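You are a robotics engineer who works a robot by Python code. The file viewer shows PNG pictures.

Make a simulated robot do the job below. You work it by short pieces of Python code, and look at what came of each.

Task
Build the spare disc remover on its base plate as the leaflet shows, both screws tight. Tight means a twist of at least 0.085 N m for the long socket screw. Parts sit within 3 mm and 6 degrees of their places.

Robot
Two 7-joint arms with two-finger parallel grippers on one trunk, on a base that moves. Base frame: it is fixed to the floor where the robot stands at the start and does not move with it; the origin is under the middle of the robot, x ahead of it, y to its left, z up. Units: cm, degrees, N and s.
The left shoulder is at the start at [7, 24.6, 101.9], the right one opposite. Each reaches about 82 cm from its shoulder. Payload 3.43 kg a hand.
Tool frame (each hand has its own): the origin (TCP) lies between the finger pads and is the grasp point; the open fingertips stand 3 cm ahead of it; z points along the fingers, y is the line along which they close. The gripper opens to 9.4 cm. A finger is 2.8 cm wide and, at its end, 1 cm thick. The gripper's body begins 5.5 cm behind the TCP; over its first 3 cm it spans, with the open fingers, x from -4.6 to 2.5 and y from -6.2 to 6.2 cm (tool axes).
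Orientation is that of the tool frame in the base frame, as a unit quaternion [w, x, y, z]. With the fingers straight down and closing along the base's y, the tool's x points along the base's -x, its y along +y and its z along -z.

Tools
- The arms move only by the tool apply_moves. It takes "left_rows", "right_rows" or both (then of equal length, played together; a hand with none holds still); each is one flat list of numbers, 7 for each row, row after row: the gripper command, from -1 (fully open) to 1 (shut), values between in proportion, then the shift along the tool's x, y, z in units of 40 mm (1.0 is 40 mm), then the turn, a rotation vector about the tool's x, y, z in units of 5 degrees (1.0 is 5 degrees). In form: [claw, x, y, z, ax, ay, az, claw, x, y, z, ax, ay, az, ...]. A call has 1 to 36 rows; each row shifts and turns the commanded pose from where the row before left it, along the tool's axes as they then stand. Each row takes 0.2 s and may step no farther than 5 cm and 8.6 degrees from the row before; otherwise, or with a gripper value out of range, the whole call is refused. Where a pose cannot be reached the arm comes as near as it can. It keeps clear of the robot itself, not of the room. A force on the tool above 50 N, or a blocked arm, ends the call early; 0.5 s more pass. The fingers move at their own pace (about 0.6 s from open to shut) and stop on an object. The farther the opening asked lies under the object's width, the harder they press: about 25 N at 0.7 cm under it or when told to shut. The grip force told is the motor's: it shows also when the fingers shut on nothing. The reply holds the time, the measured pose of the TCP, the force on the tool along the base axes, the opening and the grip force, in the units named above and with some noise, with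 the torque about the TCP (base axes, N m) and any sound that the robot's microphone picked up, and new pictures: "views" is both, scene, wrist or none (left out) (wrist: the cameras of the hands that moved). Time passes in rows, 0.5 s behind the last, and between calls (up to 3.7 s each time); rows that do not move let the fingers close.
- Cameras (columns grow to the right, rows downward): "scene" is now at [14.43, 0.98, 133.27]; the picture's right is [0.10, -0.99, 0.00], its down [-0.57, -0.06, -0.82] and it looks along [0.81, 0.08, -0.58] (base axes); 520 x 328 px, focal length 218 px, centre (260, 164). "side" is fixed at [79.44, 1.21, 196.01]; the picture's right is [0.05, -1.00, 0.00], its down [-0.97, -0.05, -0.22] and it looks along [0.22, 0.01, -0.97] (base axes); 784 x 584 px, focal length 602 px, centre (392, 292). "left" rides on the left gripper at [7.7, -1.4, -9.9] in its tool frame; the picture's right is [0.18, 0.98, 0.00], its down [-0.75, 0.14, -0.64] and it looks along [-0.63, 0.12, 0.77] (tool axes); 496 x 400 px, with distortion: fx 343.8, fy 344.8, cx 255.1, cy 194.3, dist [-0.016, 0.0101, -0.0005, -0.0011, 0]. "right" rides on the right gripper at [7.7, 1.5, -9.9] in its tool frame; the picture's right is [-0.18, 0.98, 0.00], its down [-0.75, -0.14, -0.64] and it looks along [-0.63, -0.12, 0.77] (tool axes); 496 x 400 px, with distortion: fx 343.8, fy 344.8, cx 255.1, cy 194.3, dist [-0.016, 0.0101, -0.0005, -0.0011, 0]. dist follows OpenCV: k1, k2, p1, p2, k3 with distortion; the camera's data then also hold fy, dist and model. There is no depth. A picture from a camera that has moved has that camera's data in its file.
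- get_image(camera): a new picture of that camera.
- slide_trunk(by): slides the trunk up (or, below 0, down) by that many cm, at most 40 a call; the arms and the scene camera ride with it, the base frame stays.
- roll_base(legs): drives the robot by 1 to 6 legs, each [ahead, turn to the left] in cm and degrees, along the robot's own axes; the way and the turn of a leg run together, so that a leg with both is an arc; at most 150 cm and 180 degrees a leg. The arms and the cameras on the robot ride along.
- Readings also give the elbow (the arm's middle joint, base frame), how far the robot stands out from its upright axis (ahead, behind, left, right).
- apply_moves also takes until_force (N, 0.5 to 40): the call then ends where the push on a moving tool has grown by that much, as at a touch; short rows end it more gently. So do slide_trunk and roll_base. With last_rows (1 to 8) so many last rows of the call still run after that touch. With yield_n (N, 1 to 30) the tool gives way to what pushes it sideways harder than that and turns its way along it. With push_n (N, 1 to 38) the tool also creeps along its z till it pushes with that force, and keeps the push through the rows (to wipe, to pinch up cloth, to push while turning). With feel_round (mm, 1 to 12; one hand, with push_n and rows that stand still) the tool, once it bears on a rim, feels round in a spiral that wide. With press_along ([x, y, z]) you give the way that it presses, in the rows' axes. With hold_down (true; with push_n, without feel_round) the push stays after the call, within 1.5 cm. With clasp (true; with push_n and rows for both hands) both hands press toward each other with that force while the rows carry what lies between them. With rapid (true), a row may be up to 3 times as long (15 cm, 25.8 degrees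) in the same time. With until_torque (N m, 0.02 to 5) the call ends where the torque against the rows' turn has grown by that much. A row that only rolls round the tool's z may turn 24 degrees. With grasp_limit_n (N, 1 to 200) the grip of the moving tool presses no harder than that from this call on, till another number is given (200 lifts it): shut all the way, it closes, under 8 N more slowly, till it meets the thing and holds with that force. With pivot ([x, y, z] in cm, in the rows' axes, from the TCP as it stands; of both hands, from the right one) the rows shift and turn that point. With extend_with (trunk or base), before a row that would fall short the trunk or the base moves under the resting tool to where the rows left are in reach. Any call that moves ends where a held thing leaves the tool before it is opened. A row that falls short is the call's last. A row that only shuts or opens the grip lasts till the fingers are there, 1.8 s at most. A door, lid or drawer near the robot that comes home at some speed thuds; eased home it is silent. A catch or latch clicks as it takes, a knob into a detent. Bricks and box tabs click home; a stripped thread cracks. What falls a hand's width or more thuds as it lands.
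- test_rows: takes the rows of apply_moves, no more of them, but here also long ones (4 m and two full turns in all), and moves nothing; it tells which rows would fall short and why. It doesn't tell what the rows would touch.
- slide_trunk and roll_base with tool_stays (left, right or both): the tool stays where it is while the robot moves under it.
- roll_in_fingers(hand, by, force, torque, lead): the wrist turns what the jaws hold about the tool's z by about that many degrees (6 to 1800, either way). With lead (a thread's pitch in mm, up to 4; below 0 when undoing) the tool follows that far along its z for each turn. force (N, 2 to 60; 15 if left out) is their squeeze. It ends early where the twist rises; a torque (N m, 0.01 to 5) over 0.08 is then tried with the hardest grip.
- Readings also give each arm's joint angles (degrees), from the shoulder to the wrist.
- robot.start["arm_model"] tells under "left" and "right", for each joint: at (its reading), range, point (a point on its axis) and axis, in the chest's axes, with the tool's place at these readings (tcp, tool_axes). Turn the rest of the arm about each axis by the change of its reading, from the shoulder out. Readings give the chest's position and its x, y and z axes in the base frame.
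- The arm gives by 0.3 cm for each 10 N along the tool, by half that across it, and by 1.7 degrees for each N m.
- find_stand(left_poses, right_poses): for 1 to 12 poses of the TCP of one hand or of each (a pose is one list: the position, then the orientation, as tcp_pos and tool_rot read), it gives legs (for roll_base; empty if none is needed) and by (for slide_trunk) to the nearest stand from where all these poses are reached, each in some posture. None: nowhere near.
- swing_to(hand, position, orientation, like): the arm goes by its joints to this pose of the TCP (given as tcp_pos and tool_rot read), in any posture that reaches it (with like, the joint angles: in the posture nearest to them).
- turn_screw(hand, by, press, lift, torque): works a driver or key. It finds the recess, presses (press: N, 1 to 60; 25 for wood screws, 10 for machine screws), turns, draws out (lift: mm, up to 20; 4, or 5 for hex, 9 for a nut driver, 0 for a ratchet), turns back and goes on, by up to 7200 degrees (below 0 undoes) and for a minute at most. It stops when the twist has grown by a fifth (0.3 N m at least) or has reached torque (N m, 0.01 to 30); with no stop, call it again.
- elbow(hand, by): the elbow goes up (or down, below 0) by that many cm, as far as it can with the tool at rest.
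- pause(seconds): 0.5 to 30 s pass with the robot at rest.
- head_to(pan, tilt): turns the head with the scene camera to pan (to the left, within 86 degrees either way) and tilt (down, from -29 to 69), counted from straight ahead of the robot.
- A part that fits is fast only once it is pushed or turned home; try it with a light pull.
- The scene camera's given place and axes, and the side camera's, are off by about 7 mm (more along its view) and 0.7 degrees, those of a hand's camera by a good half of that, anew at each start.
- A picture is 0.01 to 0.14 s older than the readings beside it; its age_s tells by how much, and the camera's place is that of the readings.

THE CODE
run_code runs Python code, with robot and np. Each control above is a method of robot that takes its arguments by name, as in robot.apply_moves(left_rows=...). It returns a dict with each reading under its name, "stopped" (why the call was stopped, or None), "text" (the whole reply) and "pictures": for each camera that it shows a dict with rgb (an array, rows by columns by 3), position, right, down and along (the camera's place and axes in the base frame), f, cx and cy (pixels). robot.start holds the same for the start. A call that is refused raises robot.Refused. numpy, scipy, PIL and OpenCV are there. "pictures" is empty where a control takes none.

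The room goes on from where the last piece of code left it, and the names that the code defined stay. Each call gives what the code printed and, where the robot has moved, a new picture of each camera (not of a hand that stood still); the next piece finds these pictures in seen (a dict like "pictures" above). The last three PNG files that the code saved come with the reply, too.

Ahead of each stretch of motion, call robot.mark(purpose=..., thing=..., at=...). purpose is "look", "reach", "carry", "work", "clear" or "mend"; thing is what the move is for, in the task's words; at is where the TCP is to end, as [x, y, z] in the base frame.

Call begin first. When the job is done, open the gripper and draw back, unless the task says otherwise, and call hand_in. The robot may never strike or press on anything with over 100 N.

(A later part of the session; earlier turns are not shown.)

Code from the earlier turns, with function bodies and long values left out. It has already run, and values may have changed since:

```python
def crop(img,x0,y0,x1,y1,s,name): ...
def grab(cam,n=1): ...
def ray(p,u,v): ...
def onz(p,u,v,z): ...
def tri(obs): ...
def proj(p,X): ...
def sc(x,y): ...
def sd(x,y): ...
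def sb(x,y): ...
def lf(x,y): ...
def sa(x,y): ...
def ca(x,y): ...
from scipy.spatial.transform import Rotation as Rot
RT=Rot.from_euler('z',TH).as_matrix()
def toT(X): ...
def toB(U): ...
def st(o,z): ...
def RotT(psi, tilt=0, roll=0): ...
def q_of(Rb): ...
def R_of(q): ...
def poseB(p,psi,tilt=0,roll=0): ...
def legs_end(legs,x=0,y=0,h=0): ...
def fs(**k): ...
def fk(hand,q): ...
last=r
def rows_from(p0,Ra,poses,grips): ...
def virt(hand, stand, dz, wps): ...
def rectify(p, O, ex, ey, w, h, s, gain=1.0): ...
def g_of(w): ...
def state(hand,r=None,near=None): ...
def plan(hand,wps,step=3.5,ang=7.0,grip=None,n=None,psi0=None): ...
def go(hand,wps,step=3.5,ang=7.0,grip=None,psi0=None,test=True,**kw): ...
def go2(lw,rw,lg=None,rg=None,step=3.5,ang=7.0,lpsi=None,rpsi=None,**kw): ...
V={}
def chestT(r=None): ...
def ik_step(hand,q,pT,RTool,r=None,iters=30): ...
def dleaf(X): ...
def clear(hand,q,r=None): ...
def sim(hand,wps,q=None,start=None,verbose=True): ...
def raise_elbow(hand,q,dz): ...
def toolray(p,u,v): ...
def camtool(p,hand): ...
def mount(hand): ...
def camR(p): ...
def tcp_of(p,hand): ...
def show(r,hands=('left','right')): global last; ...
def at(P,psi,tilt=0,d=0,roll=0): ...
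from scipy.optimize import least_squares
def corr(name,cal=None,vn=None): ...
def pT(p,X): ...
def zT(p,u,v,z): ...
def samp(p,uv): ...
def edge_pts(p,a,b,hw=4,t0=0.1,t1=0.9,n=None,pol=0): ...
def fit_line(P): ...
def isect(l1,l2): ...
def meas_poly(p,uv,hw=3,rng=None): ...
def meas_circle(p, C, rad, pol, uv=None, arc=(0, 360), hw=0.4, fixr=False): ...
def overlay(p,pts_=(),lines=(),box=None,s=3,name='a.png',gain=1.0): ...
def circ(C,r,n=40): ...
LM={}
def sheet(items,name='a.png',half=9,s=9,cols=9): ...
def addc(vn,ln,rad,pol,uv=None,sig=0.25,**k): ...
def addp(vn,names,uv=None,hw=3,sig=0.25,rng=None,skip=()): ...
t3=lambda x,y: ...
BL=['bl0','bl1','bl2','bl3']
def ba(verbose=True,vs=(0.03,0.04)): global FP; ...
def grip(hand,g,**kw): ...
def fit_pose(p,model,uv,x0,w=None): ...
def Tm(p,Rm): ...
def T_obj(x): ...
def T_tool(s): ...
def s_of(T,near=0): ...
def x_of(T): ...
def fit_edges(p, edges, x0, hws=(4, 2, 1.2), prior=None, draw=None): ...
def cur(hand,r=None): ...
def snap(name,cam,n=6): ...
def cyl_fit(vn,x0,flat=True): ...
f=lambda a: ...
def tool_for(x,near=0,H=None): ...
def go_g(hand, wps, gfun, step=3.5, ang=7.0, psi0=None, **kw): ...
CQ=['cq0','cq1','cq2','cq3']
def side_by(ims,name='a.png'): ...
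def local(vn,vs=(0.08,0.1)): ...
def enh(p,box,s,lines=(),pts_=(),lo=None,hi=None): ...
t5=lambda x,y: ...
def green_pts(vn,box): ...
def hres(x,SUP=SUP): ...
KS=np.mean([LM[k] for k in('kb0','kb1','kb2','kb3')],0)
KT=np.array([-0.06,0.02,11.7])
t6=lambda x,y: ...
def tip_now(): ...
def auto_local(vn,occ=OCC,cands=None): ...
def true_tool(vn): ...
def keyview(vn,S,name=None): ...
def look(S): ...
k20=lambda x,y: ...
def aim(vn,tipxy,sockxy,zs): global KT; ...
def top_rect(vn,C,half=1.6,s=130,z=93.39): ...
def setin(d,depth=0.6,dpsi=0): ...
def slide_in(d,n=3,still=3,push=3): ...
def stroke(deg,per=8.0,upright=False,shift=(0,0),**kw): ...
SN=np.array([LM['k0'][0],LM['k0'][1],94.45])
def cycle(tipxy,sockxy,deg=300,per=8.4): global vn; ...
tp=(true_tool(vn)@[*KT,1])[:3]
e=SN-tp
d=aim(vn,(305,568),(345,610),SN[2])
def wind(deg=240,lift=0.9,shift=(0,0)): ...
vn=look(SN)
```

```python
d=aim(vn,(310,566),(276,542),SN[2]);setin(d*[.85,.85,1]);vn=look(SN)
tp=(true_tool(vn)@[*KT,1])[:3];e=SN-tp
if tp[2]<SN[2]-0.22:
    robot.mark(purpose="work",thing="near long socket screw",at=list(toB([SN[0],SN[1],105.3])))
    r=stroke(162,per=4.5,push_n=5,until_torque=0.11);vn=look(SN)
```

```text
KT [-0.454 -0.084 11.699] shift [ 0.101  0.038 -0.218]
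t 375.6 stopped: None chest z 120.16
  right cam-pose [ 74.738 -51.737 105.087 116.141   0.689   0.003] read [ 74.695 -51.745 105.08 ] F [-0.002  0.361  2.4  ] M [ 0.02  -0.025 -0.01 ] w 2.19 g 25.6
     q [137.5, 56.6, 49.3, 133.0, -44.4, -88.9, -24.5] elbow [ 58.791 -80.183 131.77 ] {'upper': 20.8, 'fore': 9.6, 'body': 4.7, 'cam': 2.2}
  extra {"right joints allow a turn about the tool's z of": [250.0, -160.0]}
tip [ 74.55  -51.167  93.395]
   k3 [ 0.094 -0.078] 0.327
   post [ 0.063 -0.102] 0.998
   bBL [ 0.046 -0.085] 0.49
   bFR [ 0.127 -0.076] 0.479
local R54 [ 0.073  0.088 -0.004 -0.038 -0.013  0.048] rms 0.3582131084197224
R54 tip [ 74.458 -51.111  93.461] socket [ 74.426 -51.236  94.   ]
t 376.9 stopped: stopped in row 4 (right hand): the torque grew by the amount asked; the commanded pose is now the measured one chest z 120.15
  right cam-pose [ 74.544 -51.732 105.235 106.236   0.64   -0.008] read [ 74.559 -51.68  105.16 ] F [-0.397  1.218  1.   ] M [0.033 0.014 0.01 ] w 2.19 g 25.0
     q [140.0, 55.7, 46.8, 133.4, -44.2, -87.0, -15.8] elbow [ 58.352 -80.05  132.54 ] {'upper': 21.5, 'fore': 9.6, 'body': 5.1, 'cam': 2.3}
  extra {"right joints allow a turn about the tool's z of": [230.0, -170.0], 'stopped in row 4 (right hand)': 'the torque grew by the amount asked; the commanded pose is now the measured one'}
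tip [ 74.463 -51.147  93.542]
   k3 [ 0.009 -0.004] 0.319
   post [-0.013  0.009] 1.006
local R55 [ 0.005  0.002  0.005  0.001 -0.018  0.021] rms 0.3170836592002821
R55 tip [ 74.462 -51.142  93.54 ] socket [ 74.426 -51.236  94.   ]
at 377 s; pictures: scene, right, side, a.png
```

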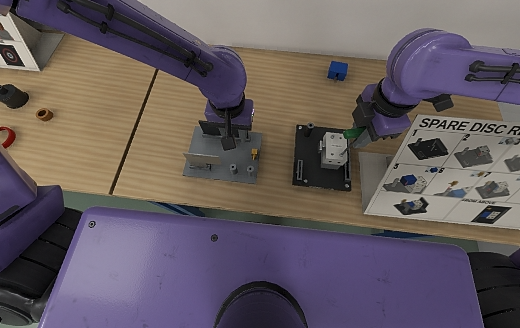

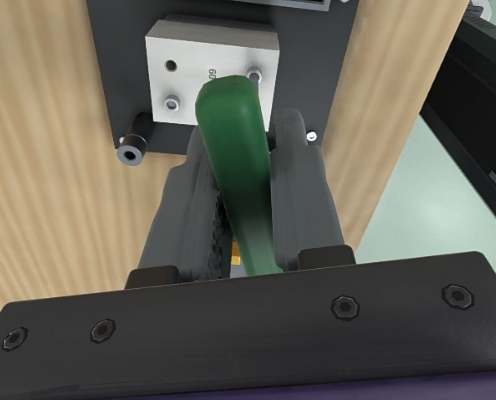

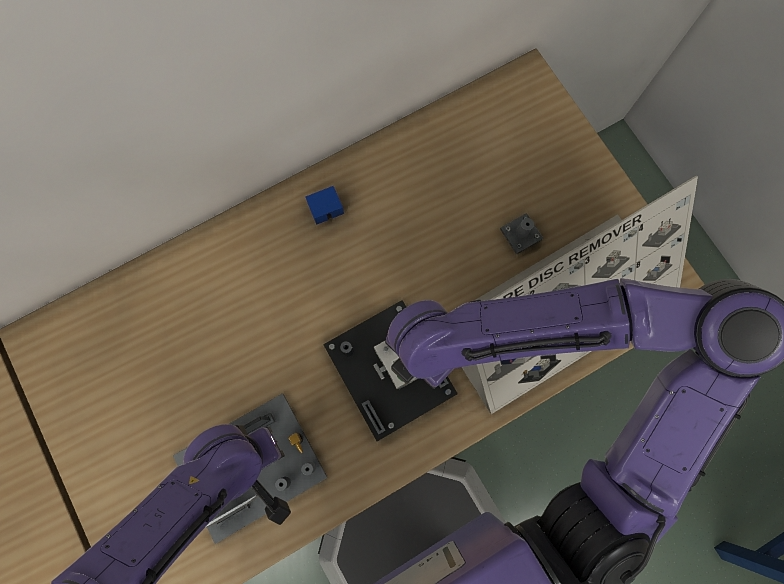

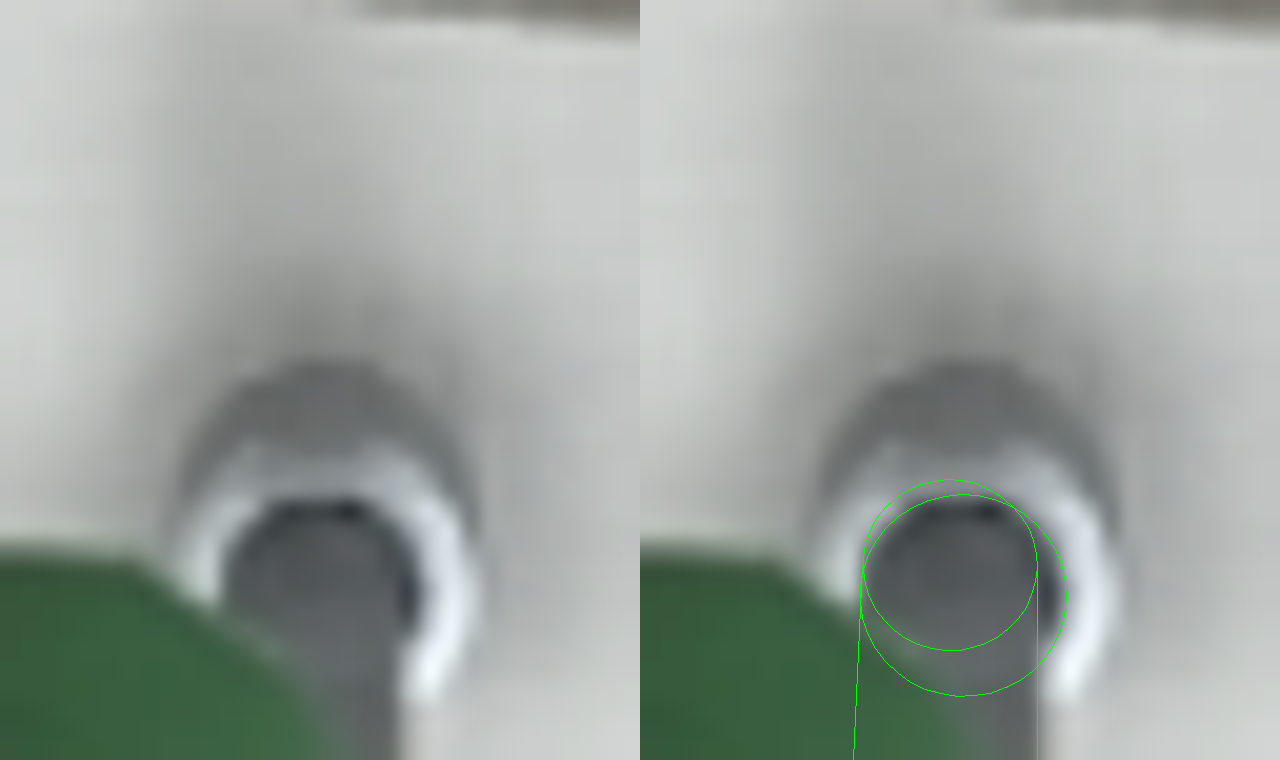

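```python
r=stroke(5,per=0.8,push_n=5,until_torque=0.19)
print(r['right_torque'])
```

```text
t 379.3 stopped: None chest z 120.16
  right cam-pose [ 74.475 -51.682 105.187 101.518   0.364  -0.331] read [ 74.423 -51.758 105.15 ] F [-0.807  0.411  3.2  ] M [-0.056  0.025  0.17 ] w 2.19 g 24.6
     q [141.2, 55.2, 45.6, 133.7, -44.5, -86.0, -11.3] elbow [ 58.357 -80.042 133.12 ] {'upper': 21.9, 'fore': 9.7, 'body': 5.2, 'cam': 2.6}
  extra {"right joints allow a turn about the tool's z of": [230.0, -170.0]}
tip [ 74.517 -51.134  93.492]
[-0.06, -0.01, 0.17]
at 379 s; pictures: scene, right, side
```

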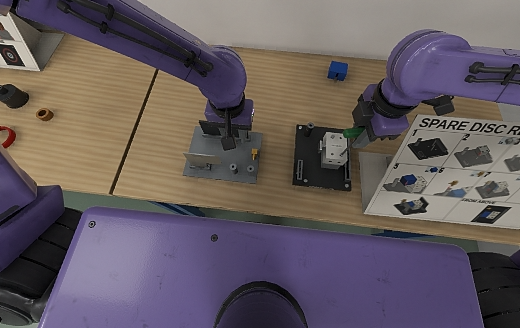

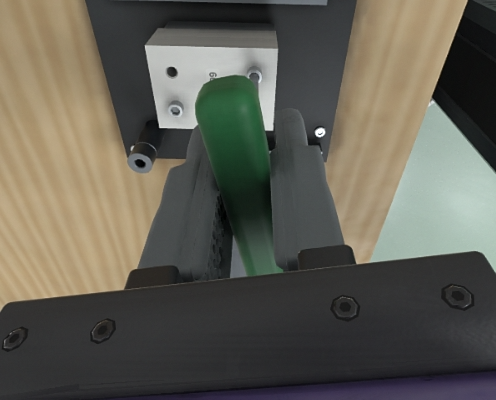

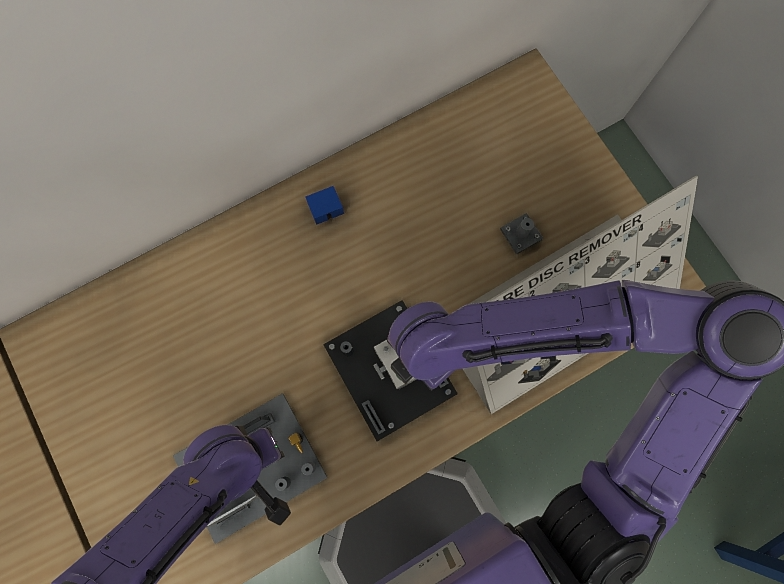

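```python
s0=state('right')
def keypose(z,d=(0,0)): return at((KS[0]+d[0],KS[1]+d[1],z),-89.8,-1.86,KT,0.43)
path=[s0+[0,0,0.3,2,0,0],s0+[0,0,2.5,3,0,0],(80,-52,110.5,50),(87,-62,110,-20),(87.5,-76,108,-75),keypose(92.2)]
sim('right',path)
robot.mark(purpose="carry",thing="T-handle hex key",at=list(toB([KS[0],KS[1],97.9])))
go('right',path,step=2.2,ang=8)
snap('R56','right',12);vn='R56'
auto_local(vn,cands=[(k,.445,-1,.3) for k in('kb0','kb1','kb2','kb3')])
Tt=true_tool(vn);tip=(Tt@[*KT,1])[:3];print(tip,KS);p=corr(vn)
overlay(p,lines=[pT(p,circ([KS[0],KS[1],91.1],1.2)),pT(p,circ([KS[0],KS[1],91.1],.4)),pT(p,circ(tip,.275))],box=(215,0,300,100),s=10,gain=1.5)
```

```text
[ 74.475 -51.682 105.487 103.518   0.364  -0.331] q [141.  55.  46. 134. -44. -86. -13.] elbow [ 58.3 -80.  133.1] {'upper': 21.8, 'fore': 9.9, 'body': 5.3, 'cam': 2.6} min 2.6 err 0.0000
[ 74.475 -51.682 107.687 104.518   0.364  -0.331] q [144.  55.  47. 133. -39. -90. -14.] elbow [ 57.6 -80.  133.7] {'upper': 22.6, 'fore': 11.9, 'body': 5.6, 'cam': 4.7} min 3.7 err 0.0000
(80, -52, 110.5, 50) q [150.  43.  39. 120. -30. -85.  26.] elbow [ 58.2 -75.9 138.5] {'upper': 24.3, 'fore': 14.6, 'body': 6.9, 'cam': 8.2} min 5.0 err 0.0000
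(87, -62, 110, -20) q [155.  37.  19. 104. -23. -79.  69.] elbow [ 57.8 -74.1 140.4] {'upper': 25.0, 'fore': 15.3, 'body': 7.1, 'cam': 7.7} min 6.2 err 0.0000
(87.5, -76, 108, -75) q [157.  37.  -2.  94. -17. -74.  97.] elbow [ 56.7 -75.1 140.3] {'upper': 25.3, 'fore': 13.8, 'body': 4.5, 'cam': 10.5} min 4.5 err 0.0000
(np.float64(87.0065026672689), np.float64(-82.96338521918712), np.float64(103.90794154333362), -89.8, -1.86, 0.43) q [153.  43.  -8.  87. -16. -70. 100.] elbow [ 57.3 -77.4 137.6] {'upper': 24.4, 'fore': 10.1, 'body': 4.1, 'cam': 10.5} min 4.1 err 0.0000
t 387.0 stopped: None chest z 120.13
  right cam-pose [ 86.731 -83.191 103.711 -90.057  -1.852   0.061] read [ 86.689 -83.266 103.64 ] F [-0.196  0.248 -0.5  ] M [ 0.005  0.008 -0.01 ] w 2.19 g 25.2
     q [153.0, 41.7, -9.3, 87.3, -15.1, -69.9, 98.7] elbow [ 57.64  -77.034 137.9  ] {'upper': 24.4, 'fore': 9.9, 'body': 3.9, 'cam': 10.3}
  extra {"right joints allow a turn about the tool's z of": [110.0, -300.0]}
   kb0 [-0.049 -0.025] 0.449
   kb2 [-0.051 -0.024] 0.439
   kb3 [-0.036 -0.038] 0.439
local R56 [ 0.029 -0.028  0.002  0.02   0.017  0.011] rms 0.2080486807025103
[ 86.702 -83.245  91.982] [ 87.011 -83.037  86.42 ]
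at 387 s; pictures: scene, right, side, a.png
```

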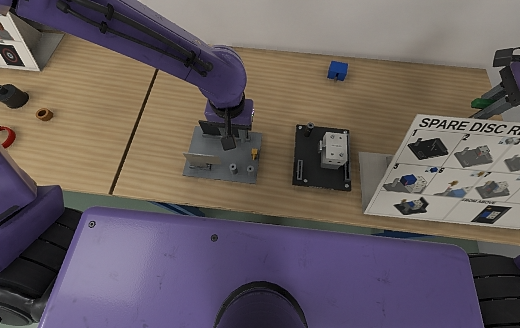

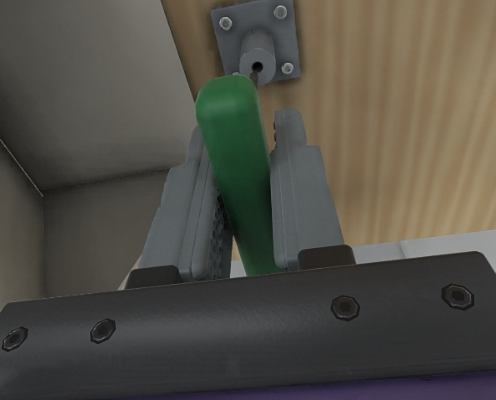

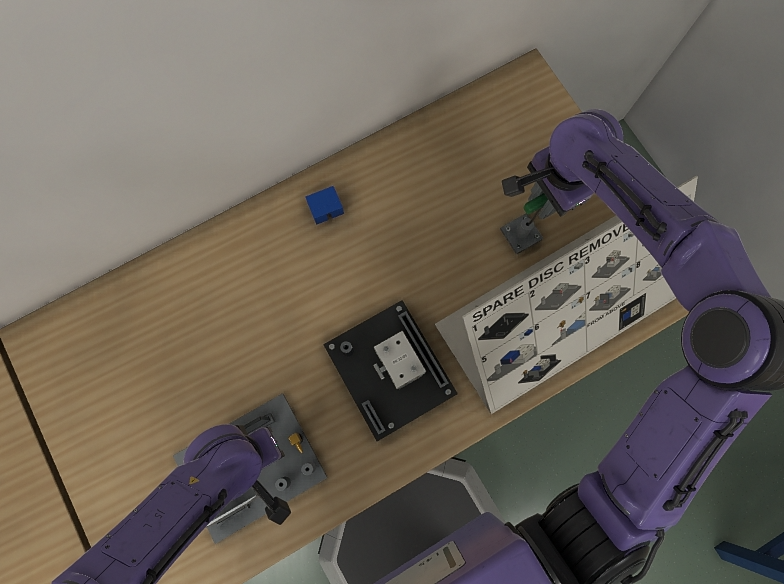

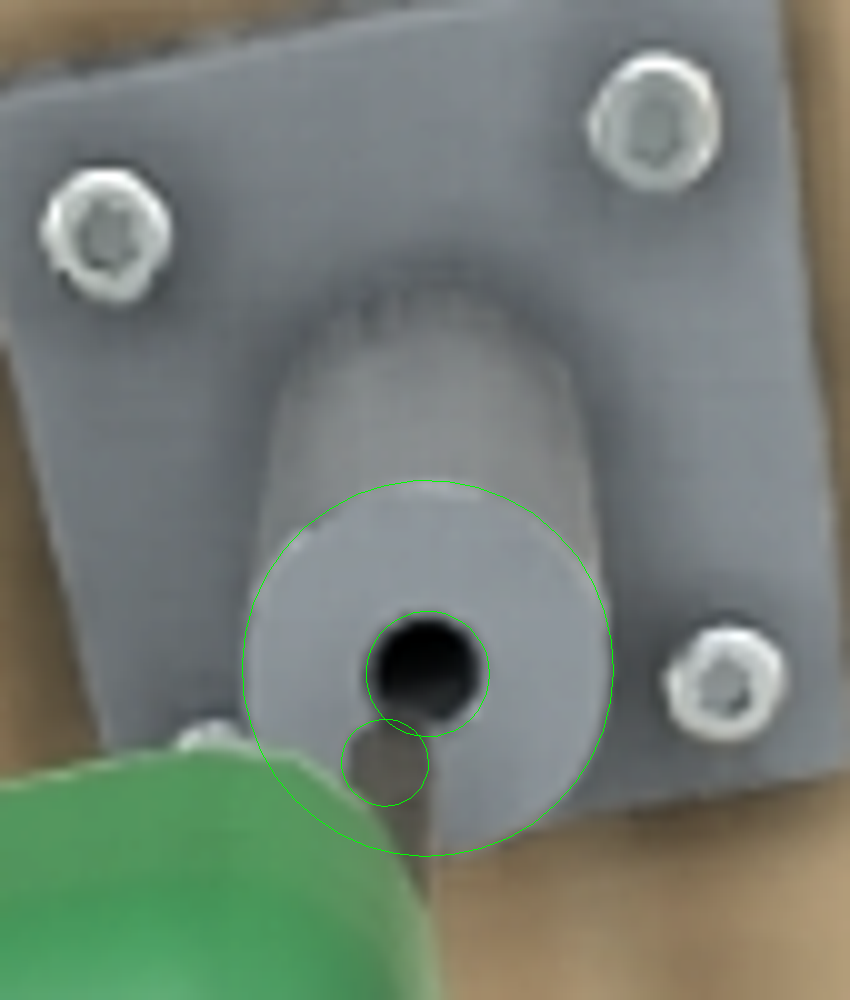

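```python
KT[1]+=0.02
s0=state('right');d=KS-(Tt@[*KT,1])[:3]
go('right',[s0+[d[0],d[1],-0.3,0,0,0],s0+[d[0],d[1],-0.6,0,0,0]],step=0.3)
snap('R57','right',12);vn='R57'
auto_local(vn,cands=[(k,.445,-1,.3) for k in('kb0','kb1','kb2','kb3')])
Tt=true_tool(vn);tip=(Tt@[*KT,1])[:3];print(tip,KS);p=corr(vn)
a=overlay(p,lines=[pT(p,circ([KS[0],KS[1],91.1],1.2)),pT(p,circ(tip,.275))],box=(225,40,290,100),s=10,gain=1.5,name=None)
s0=state('right');d=(KS-tip)*0.8
r=go('right',[s0+[d[0],d[1],-0.12,0,0,0],s0+[d[0],d[1],-0.8,0,0,0],s0+[d[0],d[1],97.55-s0[2],0,0,0]],step=0.4,until_force=5)
snap('R58','right',12);vn='R58'
auto_local(vn,cands=[(k,.445,-1,.3) for k in('kb0','kb1','kb2','kb3')])
Tt=true_tool(vn);tip=(Tt@[*KT,1])[:3];print(tip,KS);p=corr(vn)
side_by([a,overlay(p,lines=[pT(p,circ([KS[0],KS[1],91.1],1.2)),pT(p,circ(tip,.275))],box=(225,40,290,130),s=10,gain=1.5,name=None)])
```

```text
t 388.1 stopped: None chest z 120.13
  right cam-pose [ 87.04  -83.014 103.194 -90.056  -1.867   0.079] read [ 87.012 -83.047 103.13 ] F [ 0.115 -0.554 -0.2  ] M [-0.011  0.019  0.02 ] w 2.19 g 25.1
     q [151.7, 41.6, -8.7, 87.0, -15.2, -69.1, 98.7] elbow [ 57.677 -76.687 137.28 ] {'upper': 24.1, 'fore': 9.6, 'body': 4.2, 'cam': 10.5}
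  extra {"right joints allow a turn about the tool's z of": [110.0, -300.0]}
   kb0 [-0.041 -0.094] 0.445
   kb2 [-0.042 -0.098] 0.441
   kb3 [-0.025 -0.116] 0.444
local R57 [ 0.014 -0.074 -0.016  0.056  0.005  0.008] rms 0.2559828139153218
[ 87.025 -83.002  91.445] [ 87.011 -83.037  86.42 ]
t 391.7 stopped: None chest z 120.04
  right cam-pose [ 86.948 -82.936  97.612 -90.616  -2.005   0.259] read [ 86.864 -82.926  97.61 ] F [ 0.528 -0.107  4.2  ] M [-0.078  0.099 -0.02 ] w 2.19 g 25.2
     q [144.4, 43.9, -7.0, 86.8, -19.2, -61.2, 96.9] elbow [ 59.649 -77.947 135.03 ] {'upper': 22.3, 'fore': 5.3, 'body': 5.4, 'cam': 10.5}
  extra {"right joints allow a turn about the tool's z of": [120.0, -290.0]}
   kb0 [-0.054  0.064] 0.442
   kb2 [-0.041  0.069] 0.438
local R58 [ 0.049  0.044  0.006 -0.025  0.027  0.006] rms 0.18287063796003045
[ 86.986 -83.039  85.929] [ 87.011 -83.037  86.42 ]
at 392 s; pictures: scene, right, side, a.png
```

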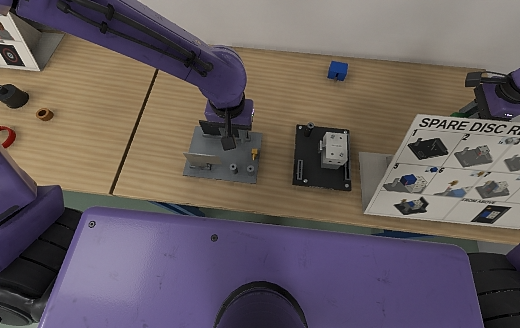

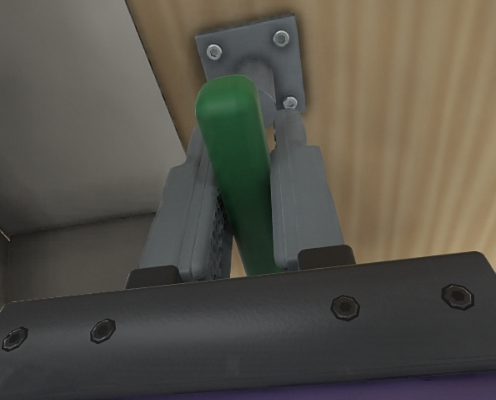

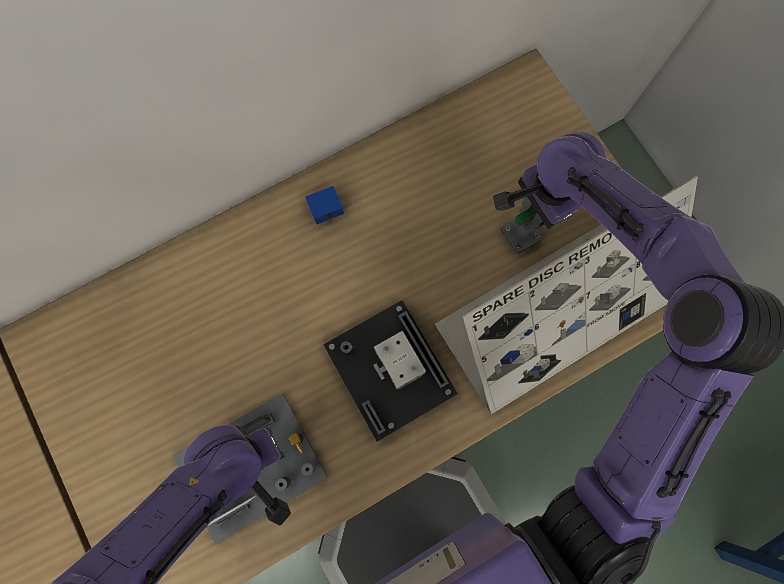

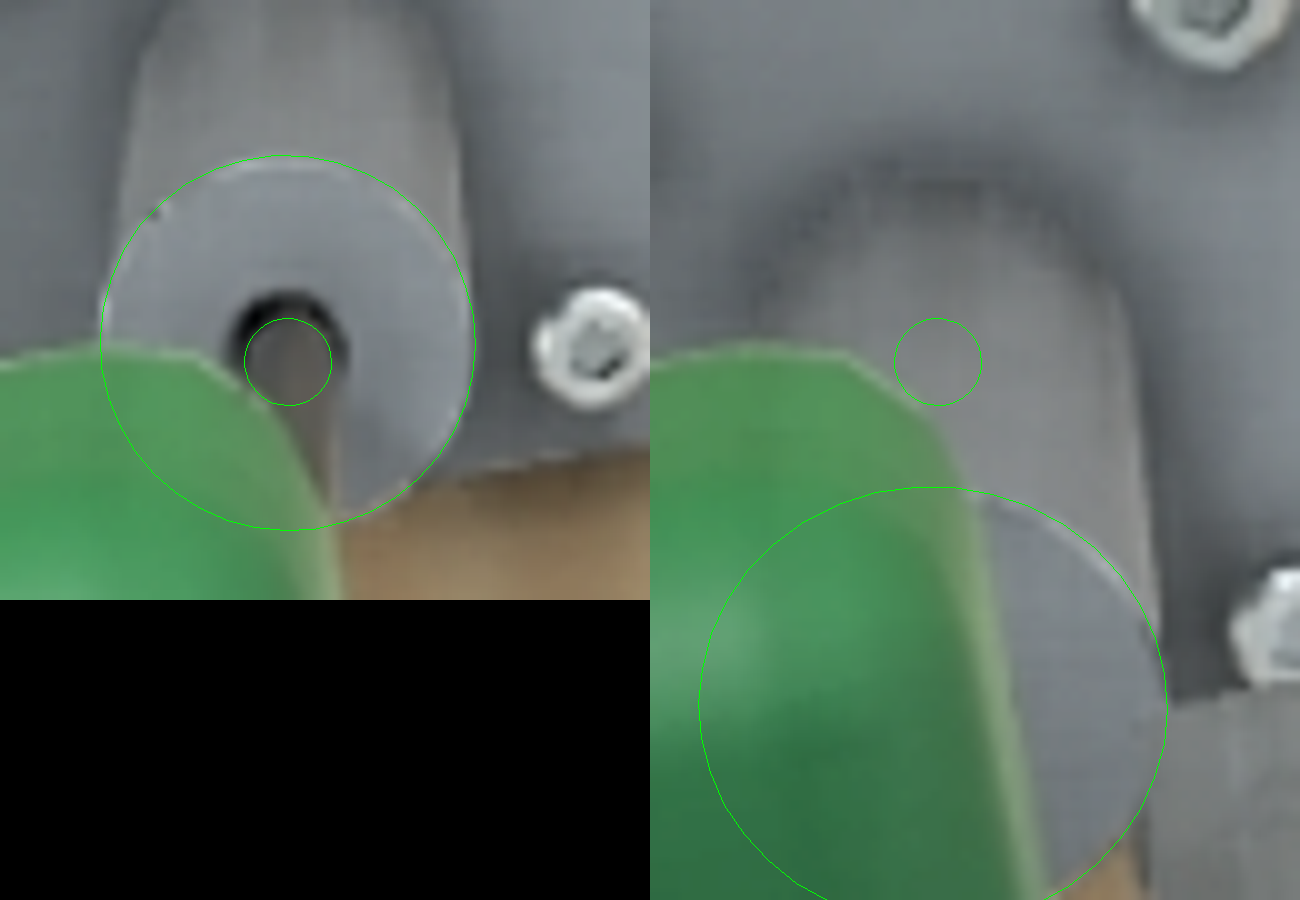

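```python
print([LM[n] for n in BL]);bc=np.mean([LM[n] for n in BL],0);d=LM['bl0']-LM['bl3']+LM['bl1']-LM['bl2'];by=np.degrees(np.arctan2(d[1],d[0]));print(bc,by)
s0=state('right')
for tl in (15,18):
    path=[s0+[0,0,6,0,0,0],(94,-72,104,-55,8),at((bc[0]-2,bc[1],93),by,tl,2),at((bc[0],bc[1],87.45),by,tl,2),at((bc[0]-2,bc[1],94),by,tl,2),at((92,-44.5,97),80,tl,2),at((77.05,-44.7,96.2),90,tl,2),at((77.05,-44.7,92.35),90,tl,2)]
    print(tl);sim('right',[np.round(w,1) for w in path])
    poses=[(toB(np.array(w[:3])),RT@RotT(*w[3:])) for w in path]
    print(robot.test_rows(right_rows=rows_from(*cur('right'),poses,[1]*len(poses)))['text'])
side_by([enh(V['R47'],(0,190,75,270),10),enh(V['R52'],(446,195,496,275),10)])
```

```text
[array([113.278, -50.294,  88.626]), array([112.597, -56.03 ,  88.627]), array([107.79 , -55.422,  88.626]), array([108.504, -49.663,  88.627])]
[110.542 -52.852  88.627] -7.364740418778289
15
[ 86.9 -82.9 103.6 -90.6  -2.    0.3] q [153.  42.  -9.  87. -15. -70.  99.] elbow [ 57.5 -77.1 137.7] {'upper': 24.4, 'fore': 9.8, 'body': 4.0, 'cam': 10.5} min 4.0 err 0.0000
[ 94 -72 104 -55   8] q [142.  31.   8.  88. -26. -65.  85.] elbow [ 62.7 -72.  138.1] {'upper': 22.2, 'fore': 13.0, 'body': 10.3, 'cam': 11.1} min 4.8 err 0.0000
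[108.  -52.8  94.9  -7.4  15.    0. ] q [106.  11.  34.  51. -33. -60.  49.] elbow [ 73.3 -61.3 125.6] {'upper': 8.1, 'fore': 7.1, 'body': 26.8, 'cam': 22.3} min 7.1 err 0.0000
[110.  -52.8  89.4  -7.4  15.    0. ] q [ 92.   6.  37.  31. -31. -63.  43.] elbow [ 74.  -58.4 118.7] {'upper': 1.3, 'fore': 0.9, 'body': 30.6, 'cam': 26.2} min 0.9 err 0.0000
[108.  -52.8  95.9  -7.4  15.    0. ] q [107.  12.  34.  52. -33. -61.  49.] elbow [ 73.1 -61.5 126.2] {'upper': 8.7, 'fore': 7.8, 'body': 26.5, 'cam': 21.9} min 2.9 err 0.0001
[ 91.9 -45.   98.9  80.   15.    0. ] q [115.  35.  52.  94. -43. -64. -18.] elbow [ 68.6 -71.8 129.2] {'upper': 13.0, 'fore': 7.7, 'body': 13.8, 'cam': 11.1} min 7.7 err 0.0000
[ 77.  -45.2  98.1  90.   15.    0. ] q [126.  47.  46. 128. -57. -58.  -9.] elbow [ 63.5 -77.2 130.9] {'upper': 17.0, 'fore': 3.8, 'body': 9.2, 'cam': 1.3} min 1.3 err 0.0000
[ 77.  -45.2  94.3  90.   15.    0. ] q [121.  45.  44. 126. -64. -53.  -9.] elbow [ 64.9 -76.5 129.5] {'upper': 15.0, 'fore': 1.0, 'body': 9.2, 'cam': 2.6} min 1.0 err 0.0000
every row is in reach
18
[ 86.9 -82.9 103.6 -90.6  -2.    0.3] q [153.  42.  -9.  87. -15. -70.  99.] elbow [ 57.5 -77.1 137.7] {'upper': 24.4, 'fore': 9.8, 'body': 4.0, 'cam': 10.5} min 4.0 err 0.0000
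[ 94 -72 104 -55   8] q [142.  31.   8.  88. -26. -65.  85.] elbow [ 62.7 -72.  138.1] {'upper': 22.2, 'fore': 13.0, 'body': 10.3, 'cam': 11.1} min 4.8 err 0.0000
[107.9 -52.8  94.9  -7.4  18.    0. ] q [108.  12.  33.  56. -37. -55.  51.] elbow [ 73.  -61.8 126.6] {'upper': 9.2, 'fore': 7.8, 'body': 26.3, 'cam': 22.1} min 7.8 err 0.0000
[109.9 -52.8  89.4  -7.4  18.    0. ] q [ 95.   8.  35.  40. -36. -56.  45.] elbow [ 74.  -59.5 120.4] {'upper': 2.8, 'fore': 2.2, 'body': 30.2, 'cam': 26.1} min 2.2 err 0.0000
[107.9 -52.8  95.9  -7.4  18.    0. ] q [109.  12.  33.  57. -37. -56.  51.] elbow [ 72.8 -61.9 127.2] {'upper': 9.7, 'fore': 8.4, 'body': 26.0, 'cam': 21.7} min 4.0 err 0.0000
[ 91.9 -45.1  98.9  80.   18.    0. ] q [114.  37.  53.  95. -43. -62. -20.] elbow [ 68.3 -72.8 128.6] {'upper': 12.6, 'fore': 7.2, 'body': 13.4, 'cam': 11.1} min 7.2 err 0.0000
[ 77.  -45.3  98.1  90.   18.    0. ] q [125.  50.  46. 128. -57. -57. -12.] elbow [ 62.8 -78.3 129.9] {'upper': 16.6, 'fore': 2.9, 'body': 8.6, 'cam': 1.0} min 1.0 err 0.0000
[ 77.  -45.3  94.3  90.   18.    0. ] q [120.  48.  44. 127. -64. -51. -12.] elbow [ 64.2 -77.7 128.6] {'upper': 14.7, 'fore': 0.1, 'body': 8.6, 'cam': 2.5} min 0.1 err 0.0000
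every row is in reach
at 392 s; pictures: scene, side, a.png
```

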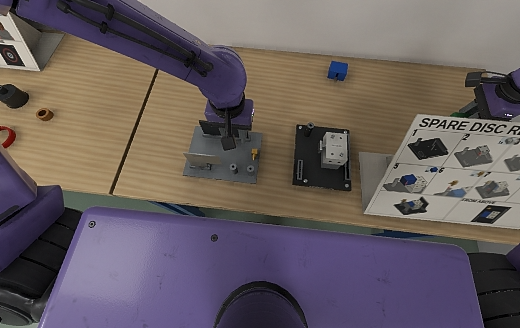

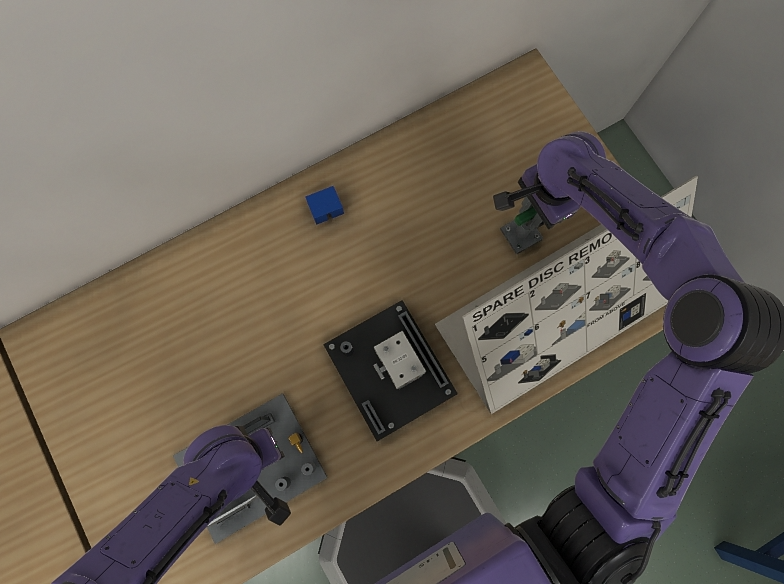

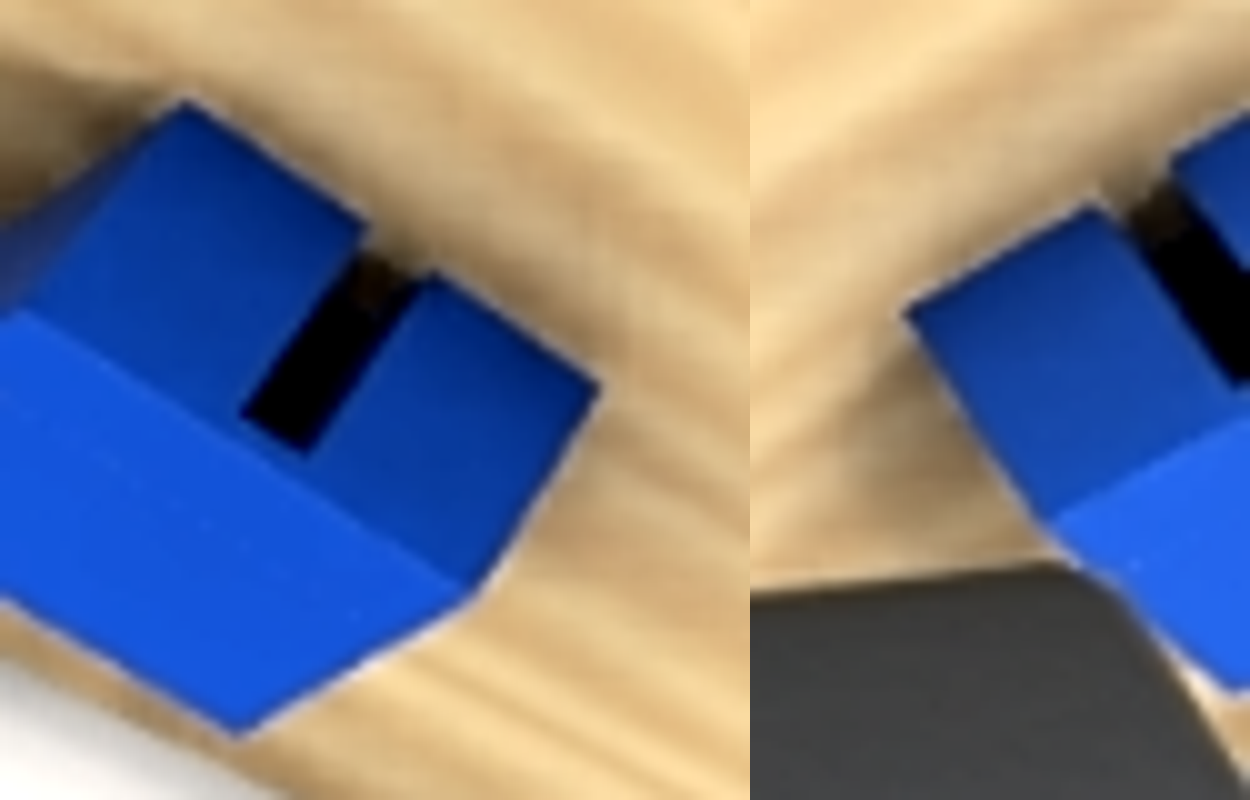

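```python
robot.mark(purpose="clear",thing="T-handle hex key",at=list(toB([KS[0],KS[1],103.6])))
grip('right',g_of(4.5))
s0=state('right');tl=18
robot.mark(purpose="reach",thing="blue pusher",at=list(toB(np.array(at((bc[0],bc[1],87.8),by,tl,2)[:3]))))
go('right',[s0+[0,0,3,0,0,0],s0+[0.5,0.5,6.3,0,0,0],(95,-70,104,-52,9),at((bc[0]-1.5,bc[1]+0.2,91.8),by,tl,2)],grip=g_of(7.8),step=3)
snap('R59','right',12);snap('S7','side',6)
overlay(V['R59'],lines=[pT(corr('R59'),[LM[n] for n in BL+['bl0']])],box=(130,0,380,200),s=5,gain=1.5)
```

```text
t 393.1 stopped: None chest z 120.09
  right cam-pose [ 86.97  -82.977  97.593 -90.545  -2.073   0.246] read [ 86.895 -82.97   97.59 ] F [-0.222  0.026  0.1  ] M [-0.006  0.028  0.01 ] w 4.47 g 0.1
     q [144.6, 44.0, -7.0, 86.8, -19.1, -61.3, 96.9] elbow [ 59.649 -77.947 135.03 ] {'upper': 22.3, 'fore': 5.4, 'body': 5.4, 'cam': 10.5}
  extra {'left_mean force': [-0.26, 0.29, 0.4], 'right_mean force': [0.02, -0.27, 0.6], "right joints allow a turn about the tool's z of": [120.0, -300.0]}
t 397.5 stopped: None chest z 120.06
  right cam-pose [108.412 -52.427  93.423  -7.142  17.758  -0.286] read [108.396 -52.442  93.37 ] F [ 0.525  0.253 -0.6  ] M [ 0.039 -0.05   0.02 ] w 7.77 g 0.1
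     q [105.4, 10.1, 31.8, 52.5, -35.6, -54.6, 49.4] elbow [ 73.379 -60.871 125.48 ] {'upper': 7.8, 'fore': 6.6, 'body': 27.3, 'cam': 23.2}
  extra {"right joints allow a turn about the tool's z of": [150.0, -230.0]}
at 397 s; pictures: scene, right, side, a.png
```

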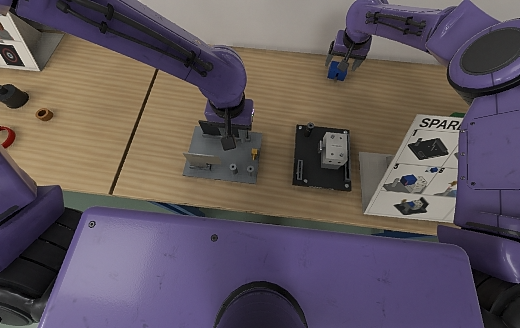

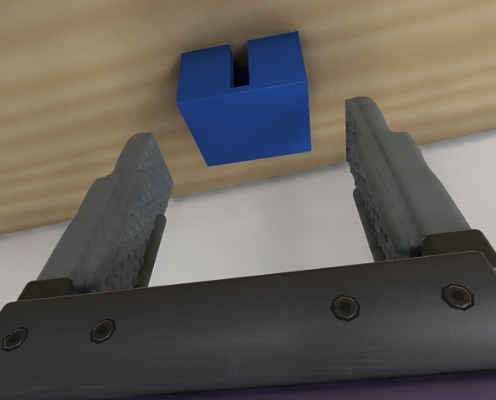

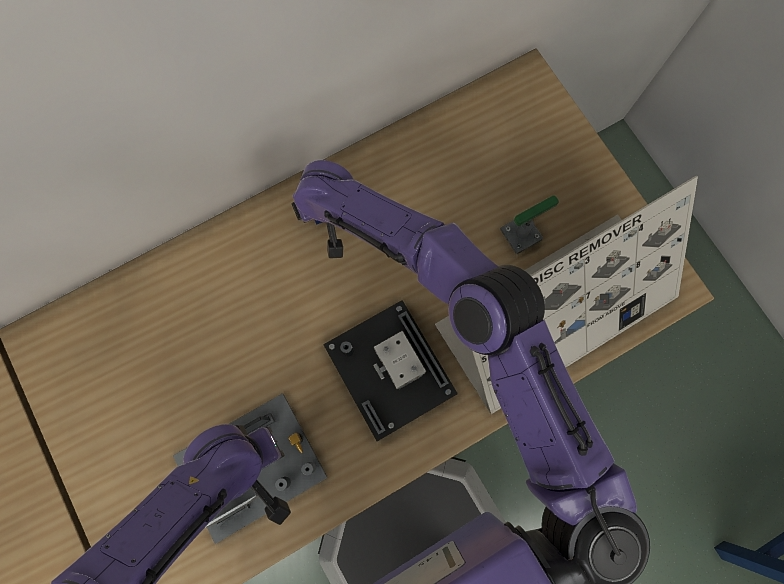

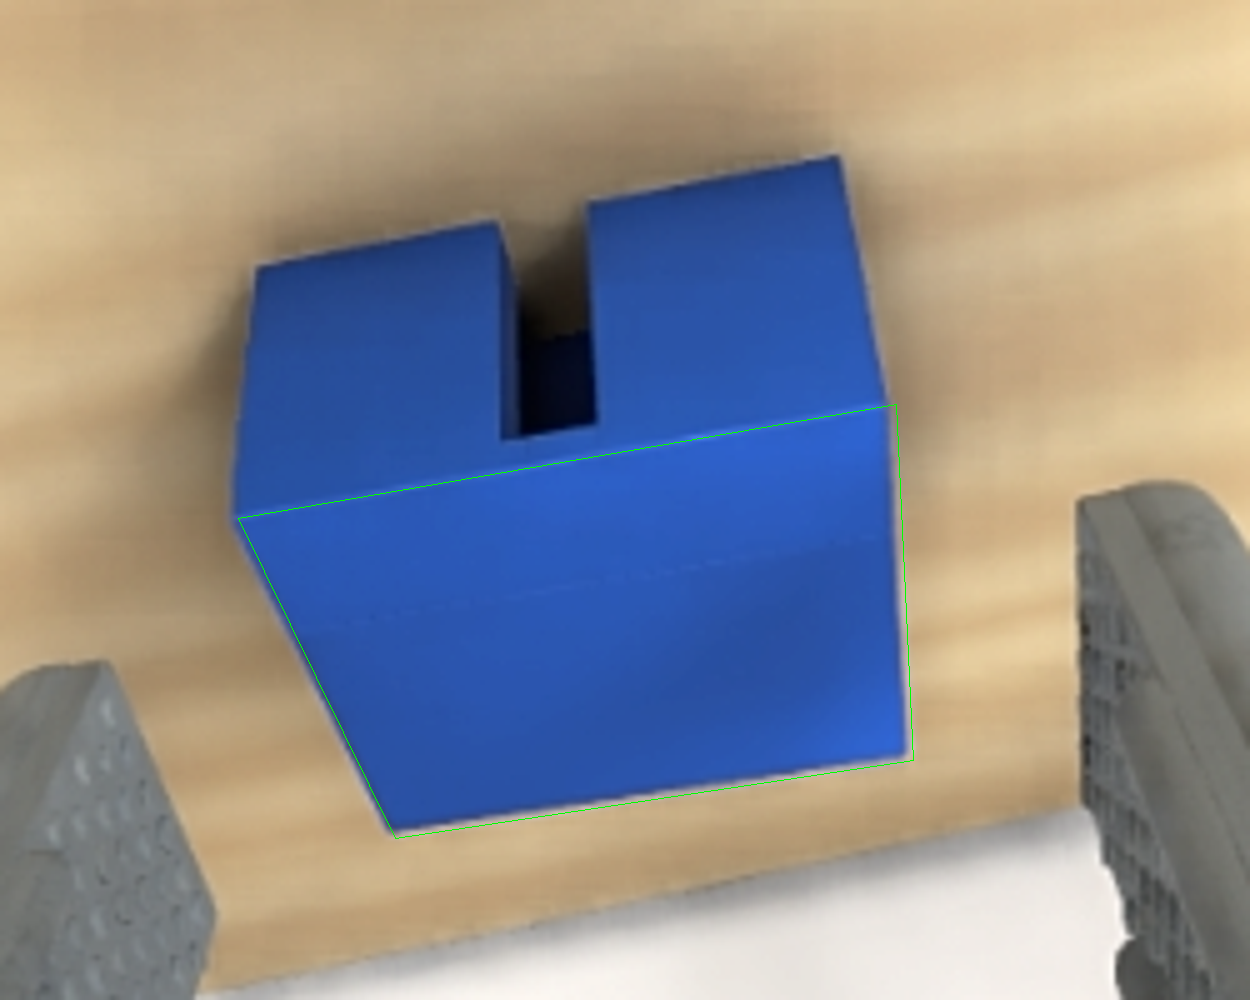

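```python
b5=lambda x,y:(130+x/5-.5,y/5-.5)
p=corr('R59')
UV=np.array([b5(*q) for q in [(256,267),(838,154),(233,519),(888,403),(391,831),(906,754),(498,220),(589,202),(501,441),(597,423)]])
def bm(s):
    w,h_,dp,sw,sh=s
    return np.array([(0,-w,0),(0,w,0),(0,-w,h_),(0,w,h_),(dp,-w,h_),(dp,w,h_),(0,-sw,0),(0,sw,0),(0,-sw,sh),(0,sw,sh)])
Wd=lambda x,M:np.array(M,float)@T_obj(x)[:3,:3].T+x[:3]
o=least_squares(lambda y:np.r_[(pT(p,Wd(np.r_[y[:4],0,0],bm(y[4:])))-UV).ravel(),(y[2]-85.05)/.05],[108.1,-52.5,85.05,-7.4,2.85,3.5,4.8,.45,3.1]);print(o.x,o.fun)
xb=np.r_[o.x[:4],0,0];BS=o.x[4:];Ti=np.linalg.inv(T_obj(xb))
for nm,q,z in [('neck inner',(517,278),0),('back wall',(555,337),0),('seam',(560,587),BS[1]),('seam2',(850,538),BS[1])]: print(nm,(Ti@[*zT(p,*b5(*q),xb[2]+z),1])[:3])
o_,d_=ray(p,*b5(521,425));o_=(Ti@[*toT(o_),1])[:3];d_=Ti[:3,:3]@toT(d_);print('neck edge',o_+d_*(-BS[3]-o_[1])/d_[1])
# flange corners (outer, widest) from three sides
for nm,ob in [('far out',[('R14',t6(676,294)),('L20',t3(727,176)),('L15',t3(1204,56)),('R16',t3(862,45))]),('far in',[('R14',t6(631,276)),('L20',t3(721,224)),('L15',t3(1184,112)),('R16',t3(839,63))]),
              ('near out',[('R14',t6(780,45)),('L20',t3(501,136)),('L15',t3(973,7))]),('near in',[('R14',t6(732,27)),('L20',t3(501,186)),('L15',t3(955,67))])]:
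    q,e=tri([(corr(v),*uv) for v,uv in ob]);print(nm,toT(q),e)
print([LM[n] for n in CQ])
```

```text
[108.141 -52.619  85.05   -6.955   2.892   3.547   4.739   0.442   3.168] [ 0.593 -0.111  0.038  0.064 -0.273 -0.239 -0.49   0.07  -0.368  0.133  0.616  0.006  0.061 -0.022 -0.446  0.153 -0.075 -0.065  0.429  0.042 -0.   ]
neck inner [ 0.672 -0.414  0.   ]
back wall [ 1.442 -0.19   0.   ]
seam [ 1.481 -0.238  3.547]
seam2 [1.467 2.488 3.547]
neck edge [ 0.847 -0.442  1.985]
far out [ 78.49  -45.635  92.809] [0.01, 0.01, 0.02, 0.0]
far in [ 78.495 -46.232  92.873] [0.02, 0.01, 0.03, 0.03]
near out [ 75.654 -45.641  92.79 ] [0.01, 0.01, 0.0]
near in [ 75.652 -46.253  92.838] [0.03, 0.01, 0.04]
[array([ 72.994, -52.883,  93.387]), array([ 73.009, -47.255,  93.387]), array([ 81.107, -47.248,  93.387]), array([ 81.084, -52.915,  93.386])]
at 397 s; pictures: none, as the robot has not moved
```

```python
bc=Wd(xb,[(2.4,0,2.75)])[0];by=-7.1;print(bc)
go('right',[at(bc+[-0.3,0.04,2.0],by,tl,2),at(bc,by,tl,2)],step=1.2)
assert np.linalg.norm(last['right_force'])<3
grip('right',1.0)
snap('R60','right',12)
w,h_,dp,sw,sh=BS
BE=[((0,-w,0),(0,-sw,0)),((0,sw,0),(0,w,0)),((0,-w,0),(0,-w,h_)),((0,w,0),(0,w,h_)),((0,sw,0),(0,sw,sh)),((0,-sw,sh),(0,sw,sh),.35,.85),((dp,-w,h_),(dp,w,h_)),((0,-w,h_),(dp,-w,h_)),((0,w,h_),(dp,w,h_),.05,.3),((0,-w,h_),(0,w,h_))]
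x,e=fit_edges(corr('R60'),BE,xb,prior=[9,9,9,9,1,1],draw='a.png');print(x,e)
```

```text
[110.523 -52.909  87.8  ]
t 399.0 stopped: None chest z 120.06
  right cam-pose [109.878 -52.852  89.764  -7.227  18.335  -0.068] read [109.808 -52.879  89.79 ] F [ 0.752 -0.494 -0.1  ] M [-0.022  0.003  0.02 ] w 7.77 g 0.0
     q [96.8, 7.6, 32.6, 41.2, -34.3, -54.2, 45.1] elbow [ 74.097 -59.668 121.1  ] {'upper': 3.5, 'fore': 2.8, 'body': 30.0, 'cam': 25.9}
  extra {"right joints allow a turn about the tool's z of": [140.0, -220.0]}
t 399.9 stopped: None chest z 120.06
  right cam-pose [109.871 -52.913  89.741  -7.327  18.29    0.238] read [109.827 -52.868  89.74 ] F [ 0.248  0.196 -0.4  ] M [ 0.039 -0.014  0.01 ] w 5.75 g 25.4
     q [96.6, 7.6, 32.8, 41.0, -34.0, -54.2, 44.7] elbow [ 74.064 -59.754 120.81 ] {'upper': 3.4, 'fore': 2.7, 'body': 30.1, 'cam': 26.0}
  extra {'left_mean force': [-0.02, -0.02, -0.22], 'right_mean force': [-0.09, 0.05, 0.34], "right joints allow a turn about the tool's z of": [140.0, -220.0]}
[108.038 -52.662  85.219  -6.865   0.439   0.182] 0.10242507960411061
at 400 s; pictures: scene, right, side, a.png
```

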